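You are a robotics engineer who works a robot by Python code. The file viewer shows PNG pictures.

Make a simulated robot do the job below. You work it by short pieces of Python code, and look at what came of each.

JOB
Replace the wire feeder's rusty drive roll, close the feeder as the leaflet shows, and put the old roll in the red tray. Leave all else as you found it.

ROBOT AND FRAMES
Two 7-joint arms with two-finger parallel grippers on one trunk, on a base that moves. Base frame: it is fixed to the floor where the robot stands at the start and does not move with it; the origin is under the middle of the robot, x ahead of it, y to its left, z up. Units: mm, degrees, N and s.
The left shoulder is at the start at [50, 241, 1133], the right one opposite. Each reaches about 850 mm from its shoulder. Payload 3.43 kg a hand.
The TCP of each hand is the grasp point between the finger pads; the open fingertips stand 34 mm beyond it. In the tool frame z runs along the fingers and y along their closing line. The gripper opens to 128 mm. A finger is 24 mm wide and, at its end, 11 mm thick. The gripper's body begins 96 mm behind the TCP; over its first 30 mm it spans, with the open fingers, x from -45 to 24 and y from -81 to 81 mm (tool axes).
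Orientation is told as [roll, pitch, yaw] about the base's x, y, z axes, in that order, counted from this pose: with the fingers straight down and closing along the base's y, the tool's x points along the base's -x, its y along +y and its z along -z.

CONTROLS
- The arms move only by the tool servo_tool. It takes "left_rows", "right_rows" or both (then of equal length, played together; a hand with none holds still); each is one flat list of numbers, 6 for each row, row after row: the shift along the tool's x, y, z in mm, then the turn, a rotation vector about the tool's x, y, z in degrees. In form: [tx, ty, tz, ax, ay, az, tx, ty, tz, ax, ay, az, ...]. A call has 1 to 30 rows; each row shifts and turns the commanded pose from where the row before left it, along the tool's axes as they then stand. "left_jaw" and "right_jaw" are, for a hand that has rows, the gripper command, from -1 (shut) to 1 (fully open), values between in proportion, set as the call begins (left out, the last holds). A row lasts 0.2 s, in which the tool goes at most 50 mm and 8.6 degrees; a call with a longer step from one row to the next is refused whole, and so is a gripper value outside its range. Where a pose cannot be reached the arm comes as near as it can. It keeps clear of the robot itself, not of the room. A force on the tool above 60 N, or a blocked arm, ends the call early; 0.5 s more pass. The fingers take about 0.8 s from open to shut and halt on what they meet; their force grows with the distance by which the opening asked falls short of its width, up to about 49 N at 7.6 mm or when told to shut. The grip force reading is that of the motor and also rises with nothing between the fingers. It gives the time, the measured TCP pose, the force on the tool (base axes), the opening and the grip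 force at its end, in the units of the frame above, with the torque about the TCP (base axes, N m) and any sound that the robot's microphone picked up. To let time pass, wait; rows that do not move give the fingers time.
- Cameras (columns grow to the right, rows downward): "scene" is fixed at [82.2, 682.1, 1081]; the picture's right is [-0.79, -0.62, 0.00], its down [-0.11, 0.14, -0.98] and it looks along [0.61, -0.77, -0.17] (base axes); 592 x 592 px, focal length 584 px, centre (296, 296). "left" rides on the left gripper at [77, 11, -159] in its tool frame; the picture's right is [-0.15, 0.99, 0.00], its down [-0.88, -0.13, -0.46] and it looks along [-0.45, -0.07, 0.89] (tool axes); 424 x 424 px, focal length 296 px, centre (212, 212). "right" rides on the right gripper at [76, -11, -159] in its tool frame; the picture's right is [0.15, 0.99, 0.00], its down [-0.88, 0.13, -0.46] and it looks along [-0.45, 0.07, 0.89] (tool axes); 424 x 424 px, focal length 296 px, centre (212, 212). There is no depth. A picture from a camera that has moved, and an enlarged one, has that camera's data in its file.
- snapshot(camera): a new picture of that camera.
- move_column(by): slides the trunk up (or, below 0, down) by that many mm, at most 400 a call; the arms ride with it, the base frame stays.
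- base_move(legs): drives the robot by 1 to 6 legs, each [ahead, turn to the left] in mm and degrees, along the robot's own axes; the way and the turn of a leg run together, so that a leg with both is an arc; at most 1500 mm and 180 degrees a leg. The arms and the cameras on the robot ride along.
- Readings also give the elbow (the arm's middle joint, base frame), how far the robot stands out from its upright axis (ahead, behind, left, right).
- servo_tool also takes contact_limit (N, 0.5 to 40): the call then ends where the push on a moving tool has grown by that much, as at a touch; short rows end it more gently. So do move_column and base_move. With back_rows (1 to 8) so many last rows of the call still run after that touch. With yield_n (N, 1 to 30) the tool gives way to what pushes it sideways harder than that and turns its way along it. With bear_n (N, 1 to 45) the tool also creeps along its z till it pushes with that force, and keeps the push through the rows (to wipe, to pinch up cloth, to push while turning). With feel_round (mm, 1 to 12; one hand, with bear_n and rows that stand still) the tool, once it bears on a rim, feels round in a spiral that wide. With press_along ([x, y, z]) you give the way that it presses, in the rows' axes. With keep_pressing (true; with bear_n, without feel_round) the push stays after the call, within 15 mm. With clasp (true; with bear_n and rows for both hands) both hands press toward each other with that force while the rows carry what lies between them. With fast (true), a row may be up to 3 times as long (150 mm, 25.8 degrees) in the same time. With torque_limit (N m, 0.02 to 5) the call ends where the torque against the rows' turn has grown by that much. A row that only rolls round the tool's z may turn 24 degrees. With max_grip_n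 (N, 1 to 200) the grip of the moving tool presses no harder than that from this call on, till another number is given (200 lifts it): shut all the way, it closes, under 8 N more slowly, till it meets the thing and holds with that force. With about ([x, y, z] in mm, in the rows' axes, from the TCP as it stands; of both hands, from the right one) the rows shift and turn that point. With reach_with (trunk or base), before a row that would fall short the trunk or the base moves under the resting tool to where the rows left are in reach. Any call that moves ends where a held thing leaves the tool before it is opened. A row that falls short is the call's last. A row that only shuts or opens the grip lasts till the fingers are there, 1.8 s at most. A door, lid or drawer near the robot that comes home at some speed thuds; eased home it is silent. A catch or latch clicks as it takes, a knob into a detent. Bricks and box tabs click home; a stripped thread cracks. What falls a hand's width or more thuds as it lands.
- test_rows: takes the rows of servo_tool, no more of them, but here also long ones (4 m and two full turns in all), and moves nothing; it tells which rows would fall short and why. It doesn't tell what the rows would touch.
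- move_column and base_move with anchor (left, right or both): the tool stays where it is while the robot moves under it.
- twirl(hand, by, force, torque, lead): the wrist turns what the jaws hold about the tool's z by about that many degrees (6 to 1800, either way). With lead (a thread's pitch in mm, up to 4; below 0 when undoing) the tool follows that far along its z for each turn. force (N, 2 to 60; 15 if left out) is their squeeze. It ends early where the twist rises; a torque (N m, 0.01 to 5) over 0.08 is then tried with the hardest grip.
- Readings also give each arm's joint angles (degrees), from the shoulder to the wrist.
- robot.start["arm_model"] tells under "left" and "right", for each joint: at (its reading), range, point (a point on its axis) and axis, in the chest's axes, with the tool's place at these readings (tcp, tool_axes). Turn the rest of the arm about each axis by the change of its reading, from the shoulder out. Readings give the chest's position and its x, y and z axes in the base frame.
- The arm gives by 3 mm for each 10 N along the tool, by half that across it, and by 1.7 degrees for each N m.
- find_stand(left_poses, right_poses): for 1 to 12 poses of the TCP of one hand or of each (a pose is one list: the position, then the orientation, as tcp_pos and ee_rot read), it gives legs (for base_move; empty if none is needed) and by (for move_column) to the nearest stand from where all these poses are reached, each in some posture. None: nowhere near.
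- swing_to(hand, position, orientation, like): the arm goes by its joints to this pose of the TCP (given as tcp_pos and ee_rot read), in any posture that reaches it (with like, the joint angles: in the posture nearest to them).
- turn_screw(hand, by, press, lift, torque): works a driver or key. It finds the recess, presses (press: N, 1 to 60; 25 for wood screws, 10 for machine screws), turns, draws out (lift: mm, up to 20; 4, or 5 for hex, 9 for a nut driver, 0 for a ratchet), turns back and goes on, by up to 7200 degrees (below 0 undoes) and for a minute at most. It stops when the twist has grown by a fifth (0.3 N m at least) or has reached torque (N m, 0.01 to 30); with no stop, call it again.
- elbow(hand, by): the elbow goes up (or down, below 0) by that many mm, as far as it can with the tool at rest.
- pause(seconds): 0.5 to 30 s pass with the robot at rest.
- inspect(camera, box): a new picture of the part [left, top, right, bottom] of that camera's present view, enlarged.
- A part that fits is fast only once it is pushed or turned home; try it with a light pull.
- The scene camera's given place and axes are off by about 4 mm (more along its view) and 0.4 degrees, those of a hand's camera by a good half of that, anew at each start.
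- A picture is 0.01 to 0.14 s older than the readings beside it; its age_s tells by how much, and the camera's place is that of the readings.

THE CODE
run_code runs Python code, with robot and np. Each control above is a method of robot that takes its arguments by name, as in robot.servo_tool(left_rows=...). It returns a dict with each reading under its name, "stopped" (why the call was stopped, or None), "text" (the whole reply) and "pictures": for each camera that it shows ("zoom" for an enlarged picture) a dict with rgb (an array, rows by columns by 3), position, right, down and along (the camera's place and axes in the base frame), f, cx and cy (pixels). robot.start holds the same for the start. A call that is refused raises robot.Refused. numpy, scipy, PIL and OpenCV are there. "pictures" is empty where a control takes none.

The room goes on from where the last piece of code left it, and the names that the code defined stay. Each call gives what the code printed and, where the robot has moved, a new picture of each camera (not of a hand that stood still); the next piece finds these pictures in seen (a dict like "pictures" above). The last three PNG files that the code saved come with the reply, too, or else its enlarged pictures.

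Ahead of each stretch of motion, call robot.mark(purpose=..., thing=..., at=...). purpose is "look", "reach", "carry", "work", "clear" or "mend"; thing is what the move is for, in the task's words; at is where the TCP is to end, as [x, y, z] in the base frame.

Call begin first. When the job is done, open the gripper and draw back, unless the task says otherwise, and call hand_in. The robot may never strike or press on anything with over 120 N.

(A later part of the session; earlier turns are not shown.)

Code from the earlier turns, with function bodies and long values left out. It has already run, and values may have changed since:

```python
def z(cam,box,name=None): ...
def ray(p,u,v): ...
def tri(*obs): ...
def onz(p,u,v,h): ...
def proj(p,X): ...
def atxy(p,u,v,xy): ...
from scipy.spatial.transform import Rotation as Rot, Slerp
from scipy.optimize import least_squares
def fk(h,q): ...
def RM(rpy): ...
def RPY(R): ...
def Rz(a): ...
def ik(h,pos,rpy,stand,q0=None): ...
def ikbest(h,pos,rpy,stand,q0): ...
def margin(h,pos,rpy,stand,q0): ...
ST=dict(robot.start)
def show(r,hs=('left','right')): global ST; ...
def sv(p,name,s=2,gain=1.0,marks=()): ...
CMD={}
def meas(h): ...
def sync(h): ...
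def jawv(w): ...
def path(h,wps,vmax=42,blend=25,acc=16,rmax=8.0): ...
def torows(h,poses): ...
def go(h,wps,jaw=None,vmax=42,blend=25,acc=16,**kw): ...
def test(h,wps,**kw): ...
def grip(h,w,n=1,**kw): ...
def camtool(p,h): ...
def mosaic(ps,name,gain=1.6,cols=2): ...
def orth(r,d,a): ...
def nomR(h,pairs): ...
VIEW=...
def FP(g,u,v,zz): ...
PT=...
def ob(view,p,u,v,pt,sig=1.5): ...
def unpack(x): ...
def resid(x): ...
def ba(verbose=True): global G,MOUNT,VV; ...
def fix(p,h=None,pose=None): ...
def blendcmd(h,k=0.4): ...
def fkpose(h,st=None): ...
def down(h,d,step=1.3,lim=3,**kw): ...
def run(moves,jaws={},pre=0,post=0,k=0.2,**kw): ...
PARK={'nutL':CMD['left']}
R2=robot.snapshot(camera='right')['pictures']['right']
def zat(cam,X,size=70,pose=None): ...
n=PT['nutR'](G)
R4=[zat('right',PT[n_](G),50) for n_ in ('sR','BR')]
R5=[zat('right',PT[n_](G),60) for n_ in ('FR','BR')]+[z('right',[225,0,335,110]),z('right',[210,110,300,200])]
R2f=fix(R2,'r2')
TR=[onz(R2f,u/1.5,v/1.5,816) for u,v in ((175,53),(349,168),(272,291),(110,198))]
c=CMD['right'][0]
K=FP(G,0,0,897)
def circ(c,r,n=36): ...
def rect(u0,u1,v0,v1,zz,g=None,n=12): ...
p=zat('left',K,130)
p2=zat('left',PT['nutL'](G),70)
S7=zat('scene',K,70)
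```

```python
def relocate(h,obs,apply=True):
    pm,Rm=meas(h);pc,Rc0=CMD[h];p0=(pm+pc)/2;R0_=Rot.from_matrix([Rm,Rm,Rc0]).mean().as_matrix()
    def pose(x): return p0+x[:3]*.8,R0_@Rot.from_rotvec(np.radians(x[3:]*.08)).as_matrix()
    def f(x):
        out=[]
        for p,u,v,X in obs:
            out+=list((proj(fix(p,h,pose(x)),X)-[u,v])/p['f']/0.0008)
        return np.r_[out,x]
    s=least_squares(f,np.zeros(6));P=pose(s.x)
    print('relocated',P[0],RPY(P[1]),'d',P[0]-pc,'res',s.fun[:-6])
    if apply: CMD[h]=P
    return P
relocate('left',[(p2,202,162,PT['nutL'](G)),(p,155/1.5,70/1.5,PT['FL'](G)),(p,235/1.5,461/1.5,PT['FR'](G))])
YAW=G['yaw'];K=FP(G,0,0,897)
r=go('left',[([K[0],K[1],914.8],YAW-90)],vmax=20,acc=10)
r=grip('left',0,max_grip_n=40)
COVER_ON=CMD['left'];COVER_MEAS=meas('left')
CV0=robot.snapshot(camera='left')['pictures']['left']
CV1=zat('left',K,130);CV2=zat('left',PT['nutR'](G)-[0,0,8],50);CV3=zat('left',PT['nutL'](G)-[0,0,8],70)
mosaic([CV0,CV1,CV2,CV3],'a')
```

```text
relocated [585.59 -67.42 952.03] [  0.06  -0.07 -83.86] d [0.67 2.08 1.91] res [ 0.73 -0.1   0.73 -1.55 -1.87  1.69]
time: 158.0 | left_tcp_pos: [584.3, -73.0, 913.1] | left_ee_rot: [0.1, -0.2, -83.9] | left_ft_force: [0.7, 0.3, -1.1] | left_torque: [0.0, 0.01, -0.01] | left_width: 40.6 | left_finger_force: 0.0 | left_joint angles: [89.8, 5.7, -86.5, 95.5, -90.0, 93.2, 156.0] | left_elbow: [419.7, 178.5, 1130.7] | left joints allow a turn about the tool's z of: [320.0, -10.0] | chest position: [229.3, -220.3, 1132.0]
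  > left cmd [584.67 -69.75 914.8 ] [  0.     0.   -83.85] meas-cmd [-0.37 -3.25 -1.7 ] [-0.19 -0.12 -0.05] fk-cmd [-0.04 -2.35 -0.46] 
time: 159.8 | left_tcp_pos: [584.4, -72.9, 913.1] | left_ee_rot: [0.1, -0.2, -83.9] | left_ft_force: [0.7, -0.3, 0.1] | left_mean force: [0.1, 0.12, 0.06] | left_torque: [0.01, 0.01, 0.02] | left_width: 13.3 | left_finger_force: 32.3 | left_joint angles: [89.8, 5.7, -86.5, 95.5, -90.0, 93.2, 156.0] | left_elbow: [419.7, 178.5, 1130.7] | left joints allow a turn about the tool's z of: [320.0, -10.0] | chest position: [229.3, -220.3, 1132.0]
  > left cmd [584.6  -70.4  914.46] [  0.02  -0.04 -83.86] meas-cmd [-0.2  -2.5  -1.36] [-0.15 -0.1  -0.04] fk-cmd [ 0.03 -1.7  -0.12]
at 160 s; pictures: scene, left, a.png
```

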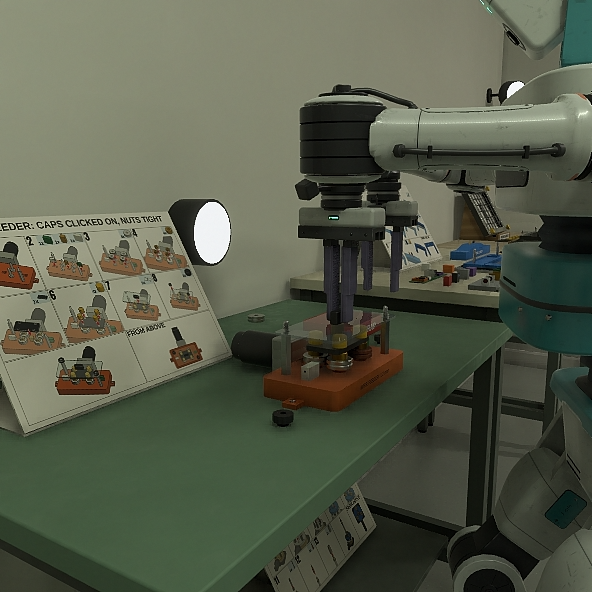

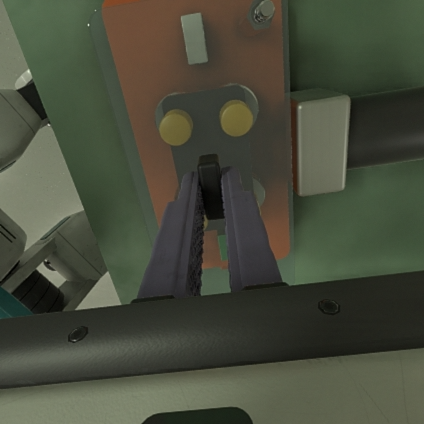

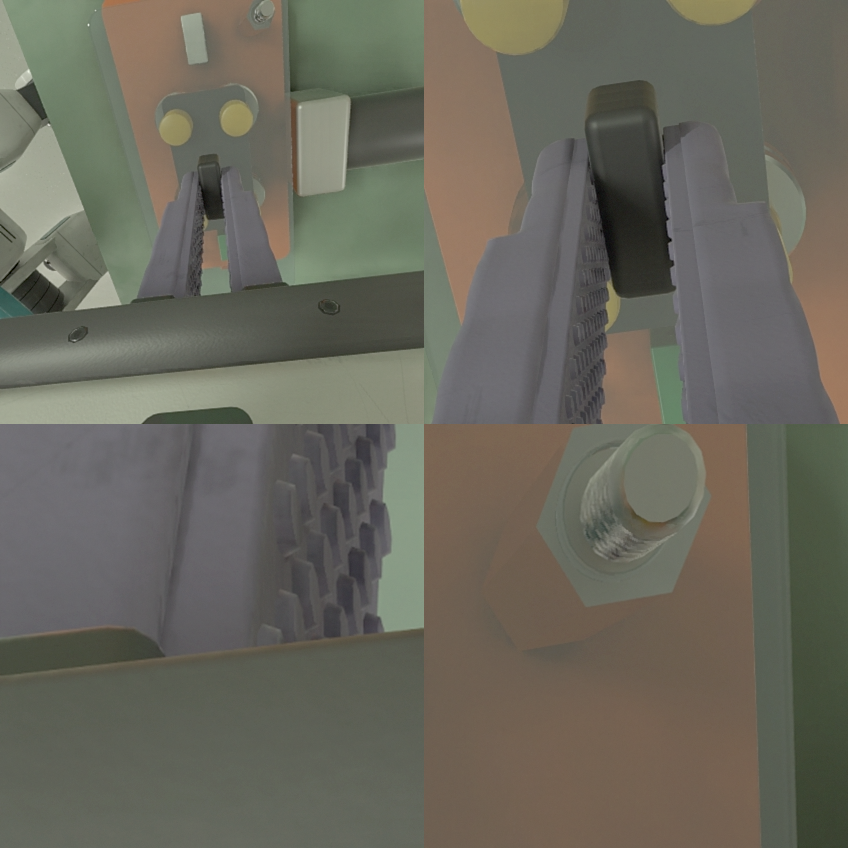

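```python
CV4=[zat('left',PT[n_](G),60) for n_ in ('FL','BL')];mosaic(CV4,'a')
import cv2
print([proj(p,PT[n_](G)) for p,n_ in zip(CV4,('FL','BL'))])
P=relocate('left',[(CV3,663-424,477-424,PT['nutL'](G)),(CV0,175,130,PT['FL'](G)),(CV0,236,120,PT['BL'](G))],False)
print(camtool(CV0,'left'))
S7=zat('scene',K,70);sv(S7,'b',1,1.5,[rect(-22,22,-6,6,897),rect(-22,22,-6,6,877.5)]);COVER_S=S7
```

```text
[array([215.3 , 208.78]), array([211.16, 213.28])]
relocated [584.04 -71.56 913.18] [  0.12  -0.18 -83.82] d [-0.51 -0.66 -1.01] res [-1.85 -0.16 -0.59 -1.21  2.97  1.29]
(array([  78.56,   10.95, -160.36]), array([-0.15,  0.99, -0.  ]), array([-0.88, -0.13, -0.46]), array([-0.45, -0.07,  0.89]))
at 160 s; pictures: a.png, b.png
```

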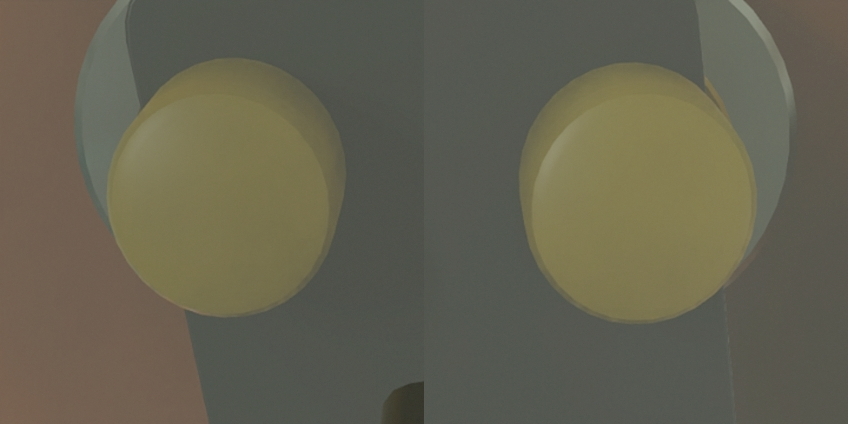

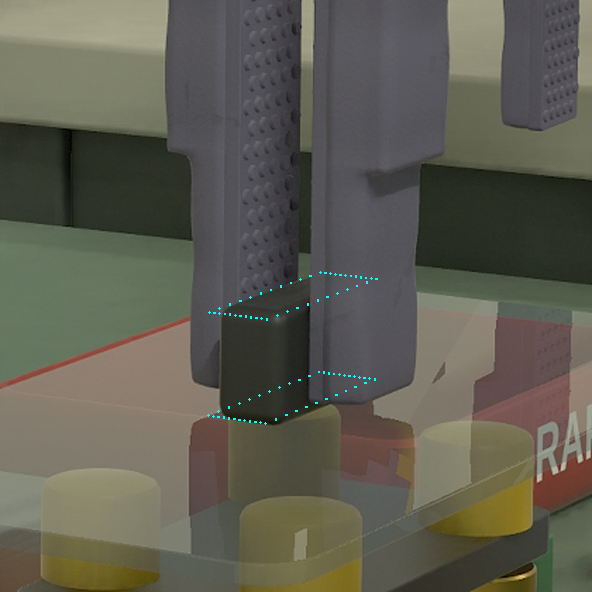

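```python
COVER_ON=relocate('left',[(CV3,663-424,477-424,PT['nutL'](G)),(CV4[0],219,204,PT['FL'](G)),(CV4[1],643-424,208,PT['BL'](G))])
c=CMD['left'][0]
robot.mark(purpose='carry',thing='cover',at=[640,240,820])
r=go('left',[(c+[0.3,0,52],),([640,240,950],),([640,240,826],)],blend=22,acc=9)
if not r['stopped']: r=down('left',12)
```

```text
relocated [583.87 -71.51 913.  ] [  0.08  -0.17 -83.85] d [-0.68 -0.61 -1.18] res [-0.5  -0.09  0.53 -0.01 -0.   -0.02]
time: 163.3 | left_tcp_pos: [640.6, 239.7, 829.0] | left_ee_rot: [0.1, -0.2, -83.9] | left_ft_force: [0.3, -0.2, -1.9] | left_torque: [-0.02, 0.0, 0.01] | left_width: 13.3 | left_finger_force: 32.4 | left_joint angles: [81.7, 26.0, -87.4, 63.1, -96.1, 85.5, 103.4] | left_elbow: [341.3, 257.3, 1089.0] | left joints allow a turn about the tool's z of: [270.0, -70.0] | chest position: [229.4, -220.2, 1132.0]
  > left cmd [640. 240. 826.] [  0.08  -0.17 -83.85] meas-cmd [ 0.6 -0.3  3. ] [-0.03 -0.02 -0.05] fk-cmd [ 0.32 -1.05  4.61] 
time: 165.5 | left_tcp_pos: [640.0, 238.3, 822.2] | left_ee_rot: [0.2, 0.0, -83.8] | left_ft_force: [0.6, -0.5, 0.5] | left_torque: [0.01, 0.06, 0.03] | left_width: 13.3 | left_finger_force: 32.2 | left_joint angles: [80.9, 25.6, -87.6, 62.5, -96.5, 84.7, 103.1] | left_elbow: [339.2, 257.5, 1089.0] | left joints allow a turn about the tool's z of: [270.0, -70.0] | chest position: [229.3, -220.3, 1132.0] | stopped in row 9 (left hand): the force on the tool changed by as much as was asked; the commanded pose now lies on the row's line, as far along as the tool got
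  > left cmd [640.12 239.94 822.2 ] [  0.09  -0.17 -83.86] meas-cmd [-0.12 -1.64 -0.  ] [ 0.18 -0.09  0.06] fk-cmd [ 0.76 -1.86 -0.18] STOP
at 166 s; pictures: scene, left
```

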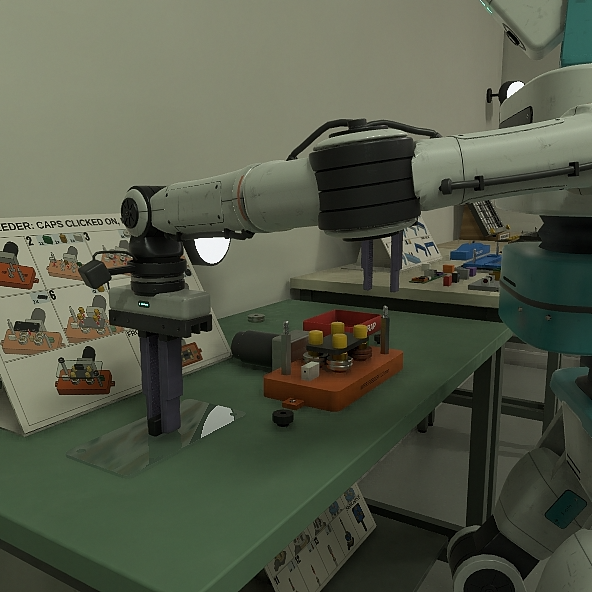

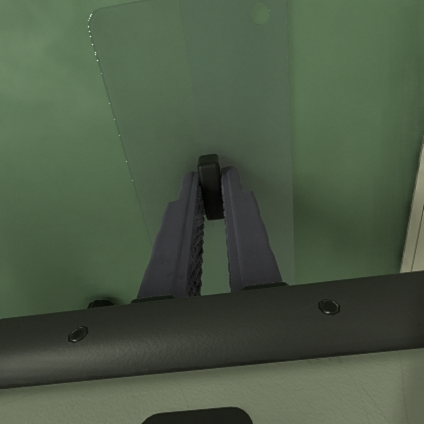

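```python
PARK['cover']=CMD['left']
CVH=z('left',[226,0,296,70]);CVK=z('left',[160,140,260,240])
S8=zat('scene',FP(G,0,0,840),80);sv(S8,'b',1.5,1.5,[circ(PT[n_](G),10.5) for n_ in('FL','FR')]+[circ(PT['FL'](G)-[0,0,18],10.5),rect(-50,50,-33,33,847),rect(-50,50,-33,33,841),circ(PT['FR'](G)*[1,1,0]+[0,0,829],20),circ(PT['FR'](G)*[1,1,0]+[0,0,815],20)])
c=CMD['left'][0];X=PT['FL'](G)
robot.mark(purpose='clear',thing='cover',at=[c[0],c[1],900])
r=grip('left',42)
robot.mark(purpose='reach',thing='front left cap',at=[X[0],X[1],884])
r=go('left',[(c+[0,0,75],),([590,70,950],YAW-150),([X[0],X[1],948],YAW-180),([X[0],X[1],908],)],blend=25,acc=12)
p=zat('left',X,130);sv(p,'a',1.5,1.5,[circ(PT[n_](G),10.5) for n_ in('FL','BL','FR','BR')]+[rect(-50,50,-33,33,847)])
```

```text
time: 166.3 | left_tcp_pos: [640.0, 238.3, 822.2] | left_ee_rot: [0.2, 0.0, -83.8] | left_ft_force: [0.8, 0.6, 0.5] | left_mean force: [-0.23, -0.05, 0.17] | left_torque: [0.0, 0.01, -0.02] | left_width: 42.2 | left_finger_force: 0.1 | left_joint angles: [80.9, 25.6, -87.6, 62.5, -96.5, 84.7, 103.1] | left_elbow: [340.2, 257.3, 1085.8] | left joints allow a turn about the tool's z of: [270.0, -70.0] | chest position: [229.3, -220.3, 1132.0]
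  > left cmd [640.1  239.61 822.2 ] [  0.11  -0.14 -83.85] meas-cmd [-0.1  -1.31 -0.  ] [ 0.15 -0.07  0.05] fk-cmd [ 0.78 -1.56 -0.24] 
time: 170.3 | left_tcp_pos: [558.3, -36.4, 906.6] | left_ee_rot: [0.1, 0.1, -173.8] | left_ft_force: [0.2, 0.3, -1.6] | left_torque: [-0.02, 0.01, 0.01] | left_width: 42.2 | left_finger_force: 0.0 | left_joint angles: [87.4, 13.6, -85.4, 103.6, -91.7, 94.4, 66.2] | left_elbow: [391.6, 209.9, 1119.3] | left joints allow a turn about the tool's z of: [230.0, -110.0] | chest position: [229.3, -220.3, 1132.0]
  > left cmd [560.02 -36.08 908.  ] [   0.      0.   -173.85] meas-cmd [-1.72 -0.32 -1.4 ] [-0.09 -0.11  0.05] fk-cmd [-1.32 -0.3  -1.51]
at 170 s; pictures: scene, left, b.png, a.png
```

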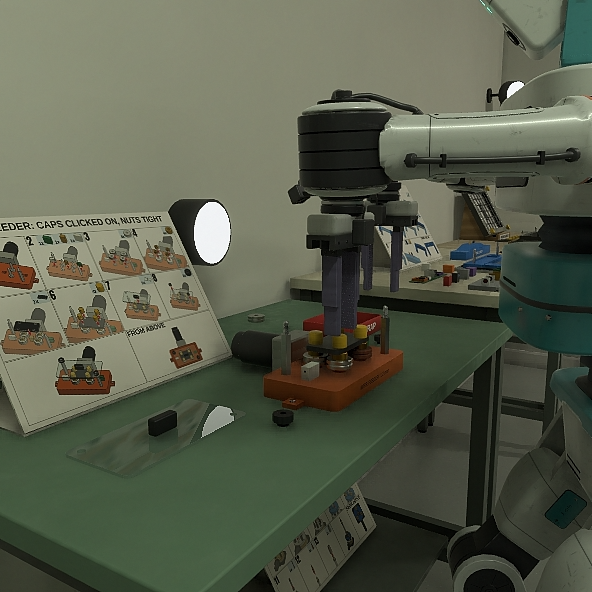

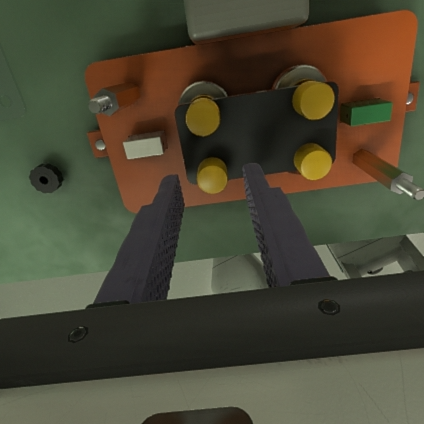

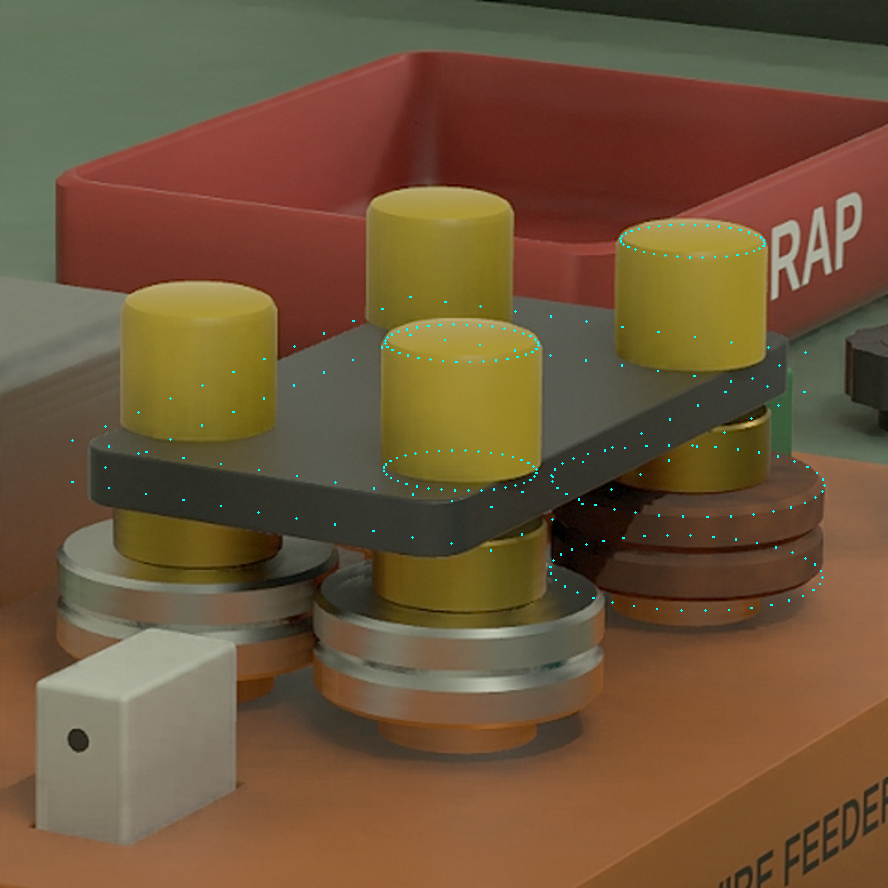

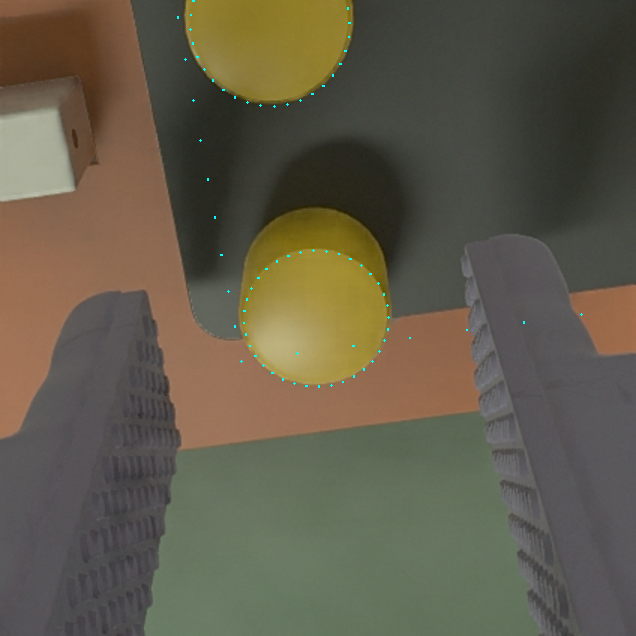

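```python
VIEW['l6']=('left',)+CMD['left']
names6=('FL','BL','FR','BR','nutL','nutR')
L6=[zat('left',PT[n_](G),56) for n_ in names6];mosaic(L6,'c',cols=3)
robot.mark(purpose='reach',thing='front left cap',at=[X[0],X[1],884.5])
r=go('left',[([X[0],X[1],884.8],YAW-180)],vmax=20,acc=10)
r=grip('left',0,max_grip_n=200)
CAPIMG={'FL':zat('left',X,80)};CAP_ON={'FL':CMD['left']}
robot.mark(purpose='work',thing='front left cap',at=[X[0],X[1],910])
c=CMD['left'][0]
r=go('left',[(c+[0,0,24],)],vmax=6,acc=2.0,contact_limit=40)
p=zat('left',X,100);sv(p,'a',1.5,1.5,[circ(X-[0,0,4],4)])
p=zat('scene',FP(G,0,0,860),80);sv(p,'b',1.5,1.5,[circ(X-[0,0,4],4)])
```

```text
time: 171.4 | left_tcp_pos: [558.5, -37.1, 884.7] | left_ee_rot: [0.0, 0.2, -173.7] | left_ft_force: [0.0, 0.2, 1.0] | left_torque: [0.01, 0.02, 0.04] | left_width: 42.2 | left_finger_force: 0.0 | left_joint angles: [85.4, 13.8, -87.2, 103.4, -94.1, 92.5, 65.9] | left_elbow: [390.5, 212.8, 1107.0] | left joints allow a turn about the tool's z of: [230.0, -110.0] | chest position: [229.3, -220.3, 1132.0]
  > left cmd [560.02 -36.08 884.8 ] [   0.      0.   -173.85] meas-cmd [-1.52 -1.02 -0.1 ] [ 0.02 -0.2   0.15] fk-cmd [-0.25  0.45  0.24] 
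time: 172.1 | left_tcp_pos: [558.6, -37.5, 884.4] | left_ee_rot: [-0.1, 0.2, -173.7] | left_ft_force: [0.6, -2.5, -0.8] | left_mean force: [0.11, -0.35, -0.04] | left_torque: [0.16, 0.09, -0.03] | left_width: 20.8 | left_finger_force: 49.3 | left_joint angles: [85.5, 13.6, -87.3, 103.3, -94.1, 92.5, 66.0] | left_elbow: [388.4, 211.4, 1108.4] | left joints allow a turn about the tool's z of: [230.0, -110.0] | chest position: [229.3, -220.4, 1132.0]
  > left cmd [559.72 -36.29 884.78] [  -0.      0.04 -173.82] meas-cmd [-1.12 -1.21 -0.38] [ 0.12 -0.15  0.12] fk-cmd [ 0.39 -0.12  0.32] 
time: 173.9 | left_tcp_pos: [561.4, -36.0, 908.7] | left_ee_rot: [0.0, 0.1, -173.8] | left_ft_force: [0.3, 0.3, 0.3] | left_torque: [-0.03, -0.01, -0.02] | left_width: 20.8 | left_finger_force: 48.9 | left_joint angles: [87.7, 13.2, -85.1, 102.8, -91.3, 94.8, 65.8] | left_elbow: [389.1, 212.2, 1118.7] | left joints allow a turn about the tool's z of: [230.0, -110.0] | chest position: [229.3, -220.3, 1132.0] | heard: pop
  > left cmd [559.5  -36.53 908.7 ] [  -0.02    0.07 -173.8 ] meas-cmd [ 1.9   0.53 -0.  ] [-0.02 -0.03 -0.  ] fk-cmd [ 1.68 -0.06  1.1 ]
at 174 s; pictures: scene, left, c.png, a.png, b.png
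```

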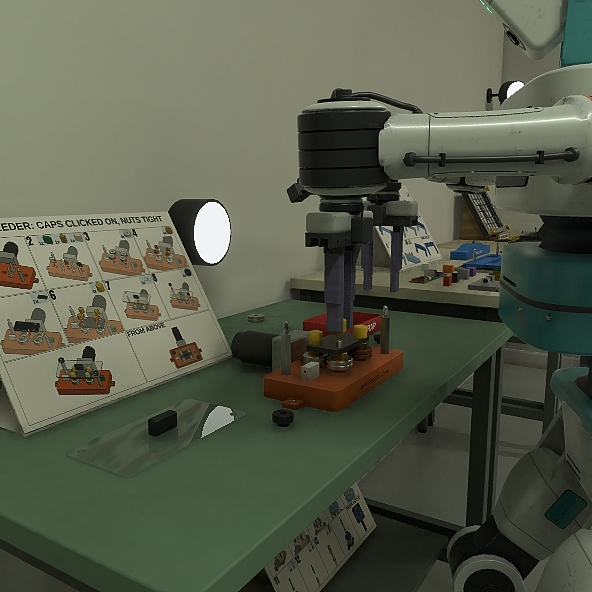

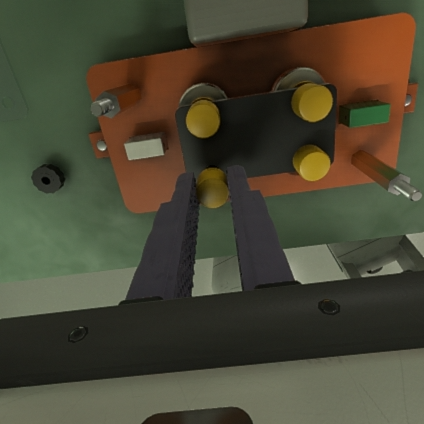

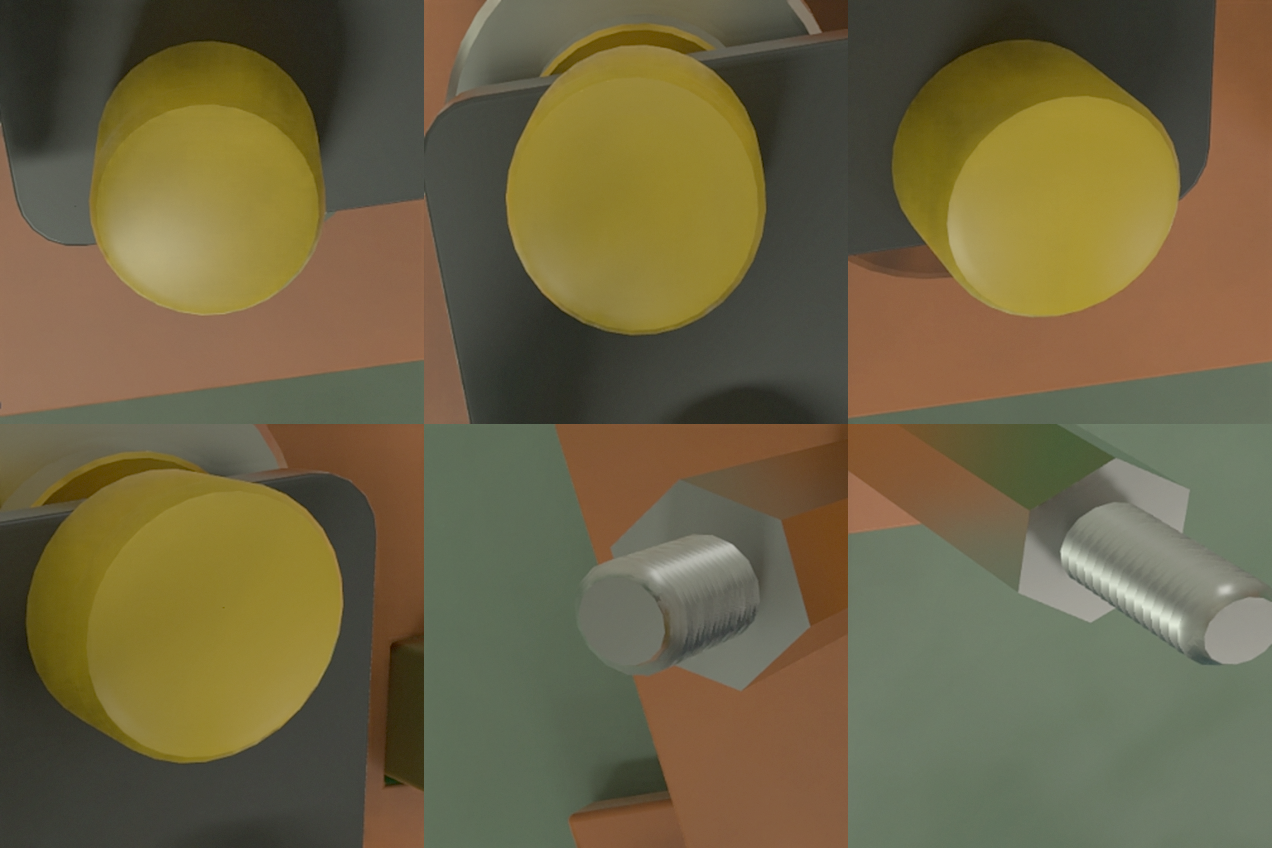

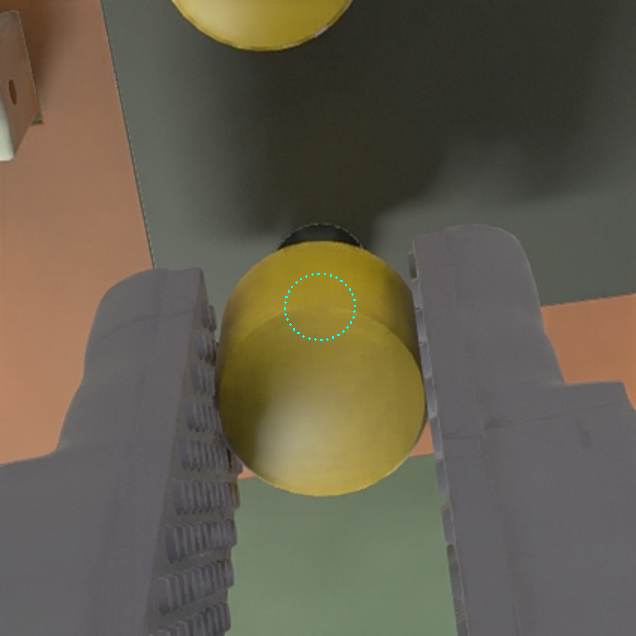

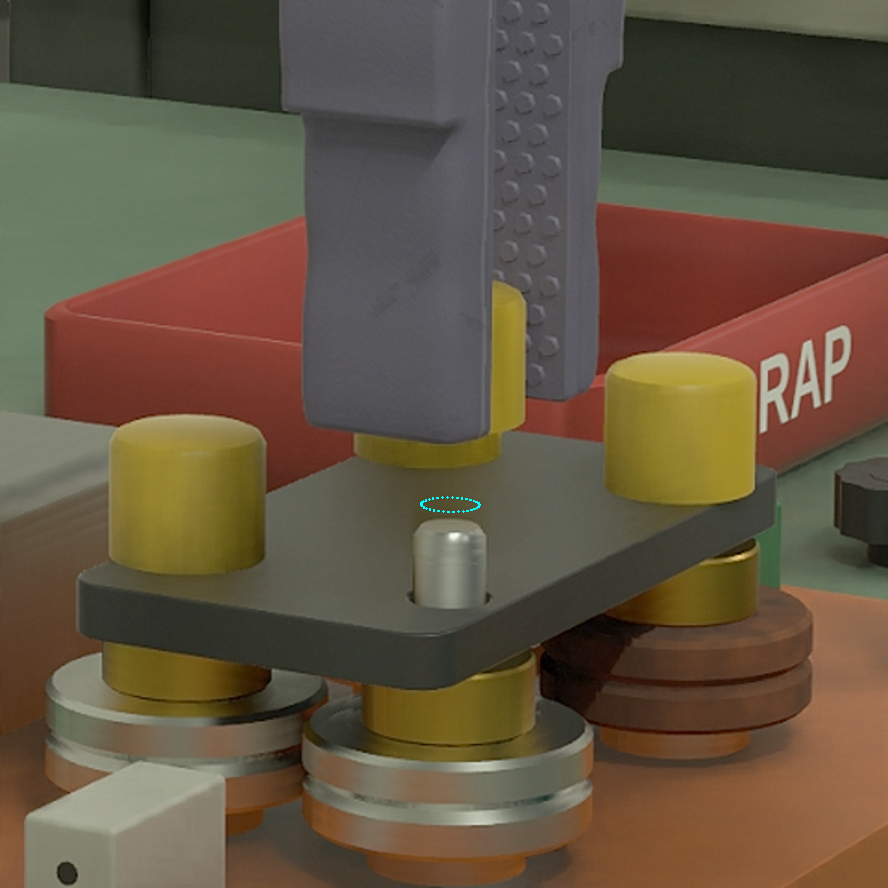

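```python
for p_,n_,(u,v),s_ in zip(L6,names6,((207,209),(637-424,204),(1062-848,206),(215,624-424),(622-424,619-424),(1241-848,630-424)),(3,3,3,3,2,3)): ob('l6',p_,u,v,n_,s_)
ba();YAW=G['yaw']
QUIET=True
_show=show
def show(r,hs=('left','right')):
    ST.update({k:v for k,v in r.items() if k not in('pictures',)})
    keep=[l for l in r['text'].split('\n') if not any(l.startswith(o) for o in ('left','right') if o not in hs) and not l.startswith(('chest','stands out','trunk travel','robot x','left joints','right joints','left_elbow','right_elbow'))]
    print(' | '.join(keep).replace('left_','').replace('right_',''))
    return r
SPOT=dict(FL=(488,115),BL=(532,190),FR=(482,175),BR=(476,235))
NAME=dict(FL='front left cap',BL='rear left cap',FR='front right cap',BR='rear right cap')
def park_cap(n):
    s=SPOT[n];c=CMD['left'][0]
    robot.mark(purpose='carry',thing=NAME[n],at=[s[0],s[1],819])
    via=[([545,0,918],)] if n!='FL' else []
    r=go('left',[(c+[0,0,8],)]+via+[([s[0],s[1],895],YAW-180),([s[0],s[1],823.5],)],blend=35,acc=13)
    assert not r['stopped']
    r=down('left',11);assert r['stopped']
    PARK[n]=CMD['left'];CAPIMG[n+'park']=z('left',[172,145,252,225])
    robot.mark(purpose='clear',thing=NAME[n],at=[s[0],s[1],880])
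    grip('left',42)
def pull_cap(n):
    X=PT[n](G);c=CMD['left'][0]
    robot.mark(purpose='reach',thing=NAME[n],at=[X[0],X[1],884.8])
    r=go('left',[(c+[0,0,70],),([548,-10,925],),([X[0],X[1],925],YAW-180),([X[0],X[1],884.8],)],blend=18,acc=10)
    assert not r['stopped']
    p=zat('left',X,100);sv(p,'a',1.2,1.5,[circ(X,10.5)])
    r=grip('left',0);assert 19<r['left_width']<23
    CAPIMG[n]=z('left',[172,145,252,225]);CAP_ON[n]=CMD['left']
    robot.mark(purpose='work',thing=NAME[n],at=[X[0],X[1],906])
    r=go('left',[(CMD['left'][0]+[0,0,22],)],vmax=6,acc=2.0,contact_limit=40)
    assert not r['stopped']
park_cap('FL');pull_cap('BL')
p=zat('scene',FP(G,0,0,860),80);sv(p,'b',1.2,1.5)
```

```text
{'cx': (584.84, 0.18), 'cy': (-69.71, 0.18), 'yaw': (6.14, 0.1), 'pu': (92.04, 0.18), 'pv': (39.98, 0.16), 'ru': (36.13, 0.12), 'rv': (20.88, 0.1), 'zn': (892.07, 0.51), 'zc': (865.2, 0.56), 'su': (136.92, 0.26), 'zs': (790.42, 0.7), 'hw': (11.59, 0.1), 'zt': (33.68, 0.43), 'yo': (0.69, 0.13)}
{'left': array([  75.08,   10.49, -153.76]), 'right': array([  77.79,   -9.16, -161.05]), 'scene': array([  79.04,  684.5 , 1081.61])} [-0.96 -0.41  2.77 -0.23 -0.05  0.16  1.    0.92 -1.03 -0.78  0.32  0.07
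 -0.79  0.6   0.15 -0.28  0.33  0.19]
cost 32.961041214584974 120
[]
time: 176.0 | tcp_pos: [489.5, 115.5, 821.7] | ee_rot: [-0.1, -0.3, -173.8] | ft_force: [0.3, 0.7, 0.8] | torque: [0.0, -0.01, 0.01] | width: 20.8 | finger_force: 49.0 | joint angles: [78.2, 43.5, -90.5, 115.3, -101.3, 86.0, 48.6]
  > left cmd [488.  115.  823.5] [   0.      0.   -173.86] meas-cmd [ 1.5  0.5 -1.8] [0.07 0.31 0.06] fk-cmd [ 1.32  0.47 -3.08] 
time: 178.2 | tcp_pos: [487.7, 115.5, 815.0] | ee_rot: [-0.1, -0.2, -173.8] | ft_force: [-0.2, 1.1, 0.3] | torque: [0.03, 0.04, 0.02] | width: 20.8 | finger_force: 49.3 | joint angles: [77.5, 43.5, -90.8, 115.1, -102.1, 85.4, 48.4] | stopped in row 9 (left hand): the force on the tool changed by as much as was asked; the commanded pose now lies on the row's line, as far along as the tool got
  > left cmd [488.3 115.1 815. ] [  -0.02   -0.06 -173.85] meas-cmd [-0.6  0.4 -0. ] [0.06 0.15 0.05] fk-cmd [ 0.81  0.38 -0.51] STOP
time: 178.8 | tcp_pos: [487.7, 115.5, 814.9] | ee_rot: [-0.1, -0.2, -173.8] | ft_force: [-0.3, 0.6, -0.1] | mean force: [-0.12, -0.12, 0.33] | torque: [0.0, 0.0, -0.01] | width: 41.8 | finger_force: 0.0 | joint angles: [77.5, 43.5, -90.8, 115.1, -102.1, 85.4, 48.5]
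  > left cmd [488.18 115.18 815.  ] [  -0.04   -0.09 -173.84] meas-cmd [-0.48  0.32 -0.1 ] [0.05 0.12 0.04] fk-cmd [ 0.93  0.3  -0.51] 
time: 181.7 | tcp_pos: [604.3, -30.9, 886.7] | ee_rot: [-0.1, -0.3, -173.8] | ft_force: [-0.3, 0.9, 1.0] | torque: [0.0, -0.02, 0.01] | width: 41.8 | finger_force: 0.1 | joint angles: [85.5, 9.2, -86.6, 91.5, -94.2, 92.9, 58.4]
  > left cmd [601.73 -31.56 884.8 ] [   0.      0.   -173.86] meas-cmd [2.57 0.66 1.9 ] [0.07 0.31 0.06] fk-cmd [2.03 0.24 0.  ] 
time: 182.6 | tcp_pos: [604.0, -31.3, 886.7] | ee_rot: [-0.1, -0.3, -173.8] | ft_force: [-0.9, -1.3, -0.1] | mean force: [0.23, -0.95, 0.22] | torque: [-0.02, -0.01, -0.03] | width: 20.5 | finger_force: 49.2 | joint angles: [85.5, 9.2, -86.6, 91.6, -94.2, 92.9, 58.5]
  > left cmd [602.24 -31.43 885.18] [  -0.02   -0.06 -173.85] meas-cmd [1.76 0.13 1.52] [0.05 0.25 0.05] fk-cmd [ 1.08 -0.32 -0.29] 
time: 184.4 | tcp_pos: [601.8, -30.7, 906.6] | ee_rot: [-0.1, -0.3, -173.8] | ft_force: [0.0, -0.5, 0.1] | torque: [0.0, 0.01, 0.0] | width: 20.5 | finger_force: 48.7 | joint angles: [87.4, 9.3, -85.0, 91.9, -92.3, 94.8, 58.7] | heard: pop
  > left cmd [602.59 -31.4  907.48] [  -0.04   -0.11 -173.84] meas-cmd [-0.79  0.7  -0.88] [0.04 0.2  0.04] fk-cmd [-0.25  0.5  -1.42]
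at 184 s; pictures: scene, left, a.png, b.png
```

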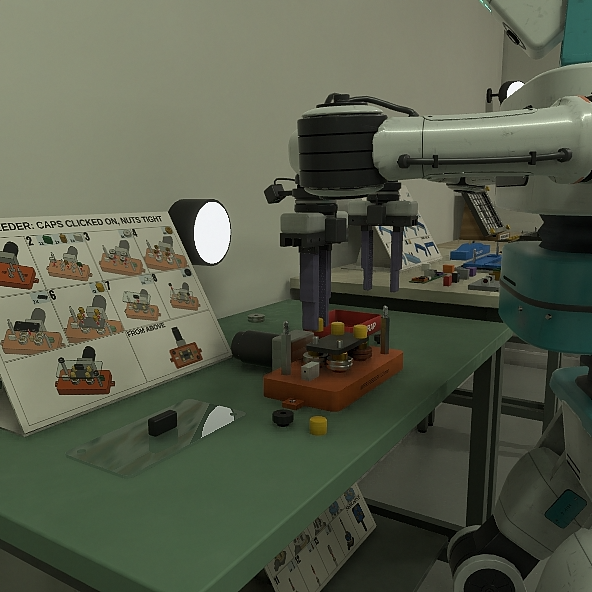

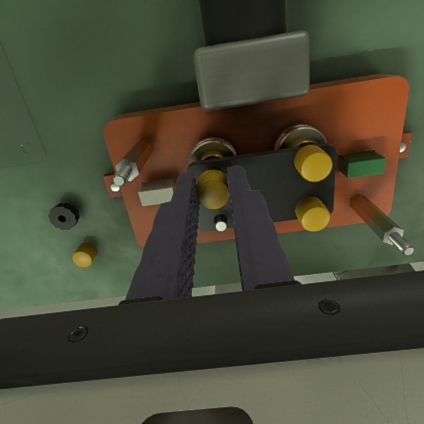

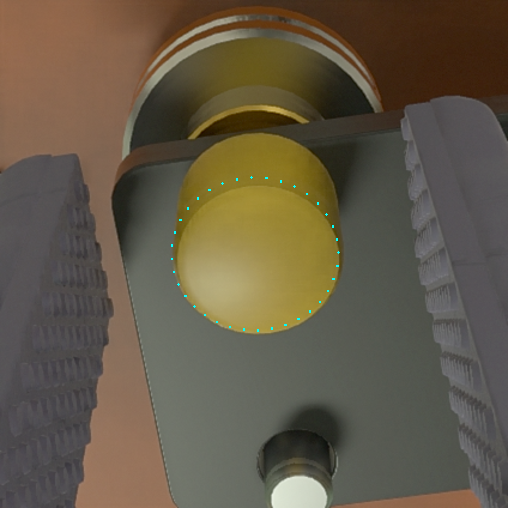

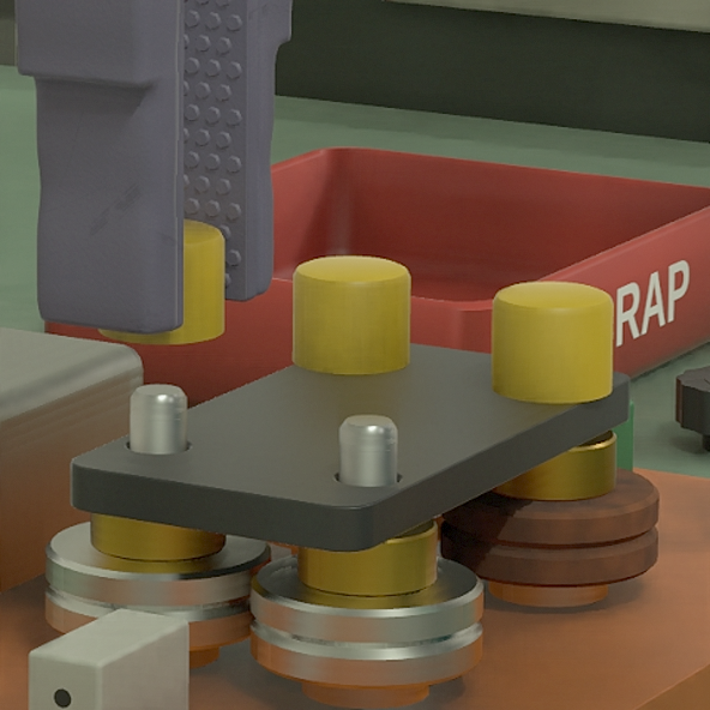

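```python
park_cap('BL');pull_cap('FR')
park_cap('FR');pull_cap('BR')
p=zat('scene',FP(G,0,0,860),80);sv(p,'b',1.2,1.5)
mosaic([CAPIMG[k] for k in('FL','BL','FR','FLpark','BLpark','FRpark')],'c',cols=3)
```

```text
time: 186.8 | tcp_pos: [533.1, 190.6, 823.6] | ee_rot: [-0.1, -0.3, -173.8] | ft_force: [-0.2, -1.0, -0.9] | torque: [0.01, 0.02, 0.02] | width: 20.5 | finger_force: 48.8 | joint angles: [78.6, 43.7, -87.9, 99.2, -99.0, 85.8, 32.0]
  > left cmd [532.  190.  823.5] [   0.      0.   -173.86] meas-cmd [1.1 0.6 0.1] [0.07 0.31 0.06] fk-cmd [ 0.26  0.97 -1.62] 
time: 188.8 | tcp_pos: [531.9, 190.6, 817.8] | ee_rot: [-0.1, -0.3, -173.8] | ft_force: [-0.8, 0.4, -0.3] | torque: [-0.03, -0.01, 0.0] | width: 20.5 | finger_force: 48.8 | joint angles: [78.1, 43.5, -88.1, 98.9, -99.5, 85.3, 32.1] | stopped in row 8 (left hand): the force on the tool changed by as much as was asked; the commanded pose now lies on the row's line, as far along as the tool got
  > left cmd [532.22 190.12 817.8 ] [  -0.02   -0.06 -173.85] meas-cmd [-0.32  0.48 -0.  ] [0.05 0.25 0.05] fk-cmd [ 0.64  0.62 -0.81] STOP
time: 189.6 | tcp_pos: [531.9, 190.7, 817.8] | ee_rot: [-0.1, -0.3, -173.8] | ft_force: [-0.6, 0.1, 0.9] | mean force: [-0.17, 0.17, 0.13] | torque: [-0.06, 0.01, 0.0] | width: 41.9 | finger_force: 0.0 | joint angles: [78.1, 43.5, -88.1, 98.9, -99.5, 85.3, 32.1]
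  > left cmd [532.16 190.22 817.8 ] [  -0.04   -0.11 -173.84] meas-cmd [-0.26  0.48 -0.  ] [0.04 0.2  0.04] fk-cmd [ 0.7   0.52 -0.81] 
time: 192.9 | tcp_pos: [569.4, -107.9, 884.6] | ee_rot: [0.2, 0.1, -173.8] | ft_force: [0.3, -0.1, -1.1] | torque: [-0.05, 0.03, 0.0] | width: 41.9 | finger_force: 0.1 | joint angles: [85.8, 1.6, -87.9, 97.4, -94.0, 92.3, 71.9]
  > left cmd [ 567.94 -107.87  884.8 ] [   0.      0.   -173.86] meas-cmd [ 1.46 -0.03 -0.2 ] [-0.19 -0.12  0.06] fk-cmd [-1.13  0.48 -0.75] 
time: 193.6 | tcp_pos: [569.1, -108.1, 885.1] | ee_rot: [0.1, 0.2, -174.1] | ft_force: [-0.8, -0.4, 0.7] | mean force: [-0.11, -0.41, 0.19] | torque: [-0.03, 0.0, -0.07] | width: 20.9 | finger_force: 48.9 | joint angles: [85.8, 1.6, -87.9, 97.4, -94.0, 92.3, 71.7]
  > left cmd [ 568.23 -107.88  884.76] [   0.04    0.02 -173.85] meas-cmd [ 0.87 -0.22  0.34] [-0.04 -0.19 -0.25] fk-cmd [-1.42  0.51 -0.81] 
time: 195.4 | tcp_pos: [566.4, -108.6, 906.8] | ee_rot: [0.1, 0.2, -174.1] | ft_force: [-0.6, -0.5, -0.2] | torque: [0.02, -0.02, -0.02] | width: 20.9 | finger_force: 48.7 | joint angles: [87.8, 1.4, -85.8, 97.7, -91.7, 94.2, 72.1] | heard: pop
  > left cmd [ 568.41 -107.92  906.83] [   0.05    0.06 -173.9 ] meas-cmd [-2.01 -0.68 -0.03] [-0.03 -0.15 -0.2 ] fk-cmd [-3.28 -0.79 -0.5 ] 
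time: 198.1 | tcp_pos: [482.6, 173.3, 820.8] | ee_rot: [0.1, 0.2, -174.1] | ft_force: [-0.3, -1.3, 0.1] | torque: [0.02, 0.02, 0.0] | width: 20.9 | finger_force: 49.0 | joint angles: [76.4, 51.0, -87.1, 112.0, -100.7, 85.9, 37.2]
  > left cmd [482.  175.  823.5] [   0.      0.   -173.86] meas-cmd [ 0.6 -1.7 -2.7] [-0.08 -0.21 -0.24] fk-cmd [-1.08 -0.21 -1.97] 
time: 200.2 | tcp_pos: [481.5, 176.4, 818.0] | ee_rot: [0.1, 0.2, -174.1] | ft_force: [0.9, 0.2, 1.1] | torque: [0.0, 0.0, 0.02] | width: 20.9 | finger_force: 49.0 | joint angles: [75.8, 51.0, -87.4, 111.8, -101.4, 85.3, 37.1] | stopped in row 8 (left hand): the force on the tool changed by as much as was asked; the commanded pose now lies on the row's line, as far along as the tool got
  > left cmd [482.12 174.66 818.  ] [   0.02    0.04 -173.91] meas-cmd [-0.62  1.74 -0.  ] [-0.06 -0.17 -0.19] fk-cmd [-1.54  0.64 -2.11] STOP
time: 201.1 | tcp_pos: [481.4, 176.9, 816.3] | ee_rot: [0.1, 0.2, -174.1] | ft_force: [-0.1, 0.2, -0.4] | mean force: [0.16, -0.01, 0.18] | torque: [0.02, 0.01, 0.02] | width: 41.8 | finger_force: 0.0 | joint angles: [75.7, 51.1, -87.4, 111.9, -101.4, 85.3, 37.1]
  > left cmd [482.   175.01 818.  ] [   0.04    0.07 -173.95] meas-cmd [-0.6   1.89 -1.7 ] [-0.05 -0.13 -0.15] fk-cmd [-2.41  0.17 -2.56] 
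time: 204.4 | tcp_pos: [608.5, -104.8, 884.1] | ee_rot: [0.1, 0.2, -174.1] | ft_force: [0.2, 0.8, -0.2] | torque: [0.05, 0.0, -0.02] | width: 41.8 | finger_force: 0.1 | joint angles: [85.7, -2.0, -87.2, 86.5, -94.5, 92.5, 64.2]
  > left cmd [ 609.45 -103.41  884.8 ] [   0.      0.   -173.86] meas-cmd [-0.95 -1.39 -0.7 ] [-0.08 -0.21 -0.24] fk-cmd [-1.6  -1.22 -0.74] 
time: 205.3 | tcp_pos: [608.5, -103.7, 884.4] | ee_rot: [-0.1, 0.0, -173.8] | ft_force: [-0.1, 3.3, 1.6] | mean force: [-0.13, 0.97, 0.11] | torque: [0.05, 0.0, -0.04] | width: 21.1 | finger_force: 49.2 | joint angles: [85.7, -1.9, -87.2, 86.5, -94.6, 92.5, 64.7]
  > left cmd [ 609.26 -103.69  884.66] [   0.02    0.04 -173.91] meas-cmd [-0.76 -0.01 -0.26] [0.12 0.05 0.11] fk-cmd [-0.87  0.39 -0.66] 
time: 207.1 | tcp_pos: [609.0, -103.6, 906.7] | ee_rot: [0.2, 0.2, -173.7] | ft_force: [1.0, -0.4, -0.2] | torque: [-0.04, 0.01, 0.04] | width: 21.1 | finger_force: 49.1 | joint angles: [87.6, -2.0, -85.4, 86.6, -92.7, 94.3, 64.9] | heard: pop
  > left cmd [ 609.26 -103.69  906.66] [   0.02    0.04 -173.91] meas-cmd [-0.26  0.09  0.04] [-0.16 -0.18  0.21] fk-cmd [-1.56 -0.61 -1.42]
at 207 s; pictures: scene, left, a.png, b.png, c.png
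```

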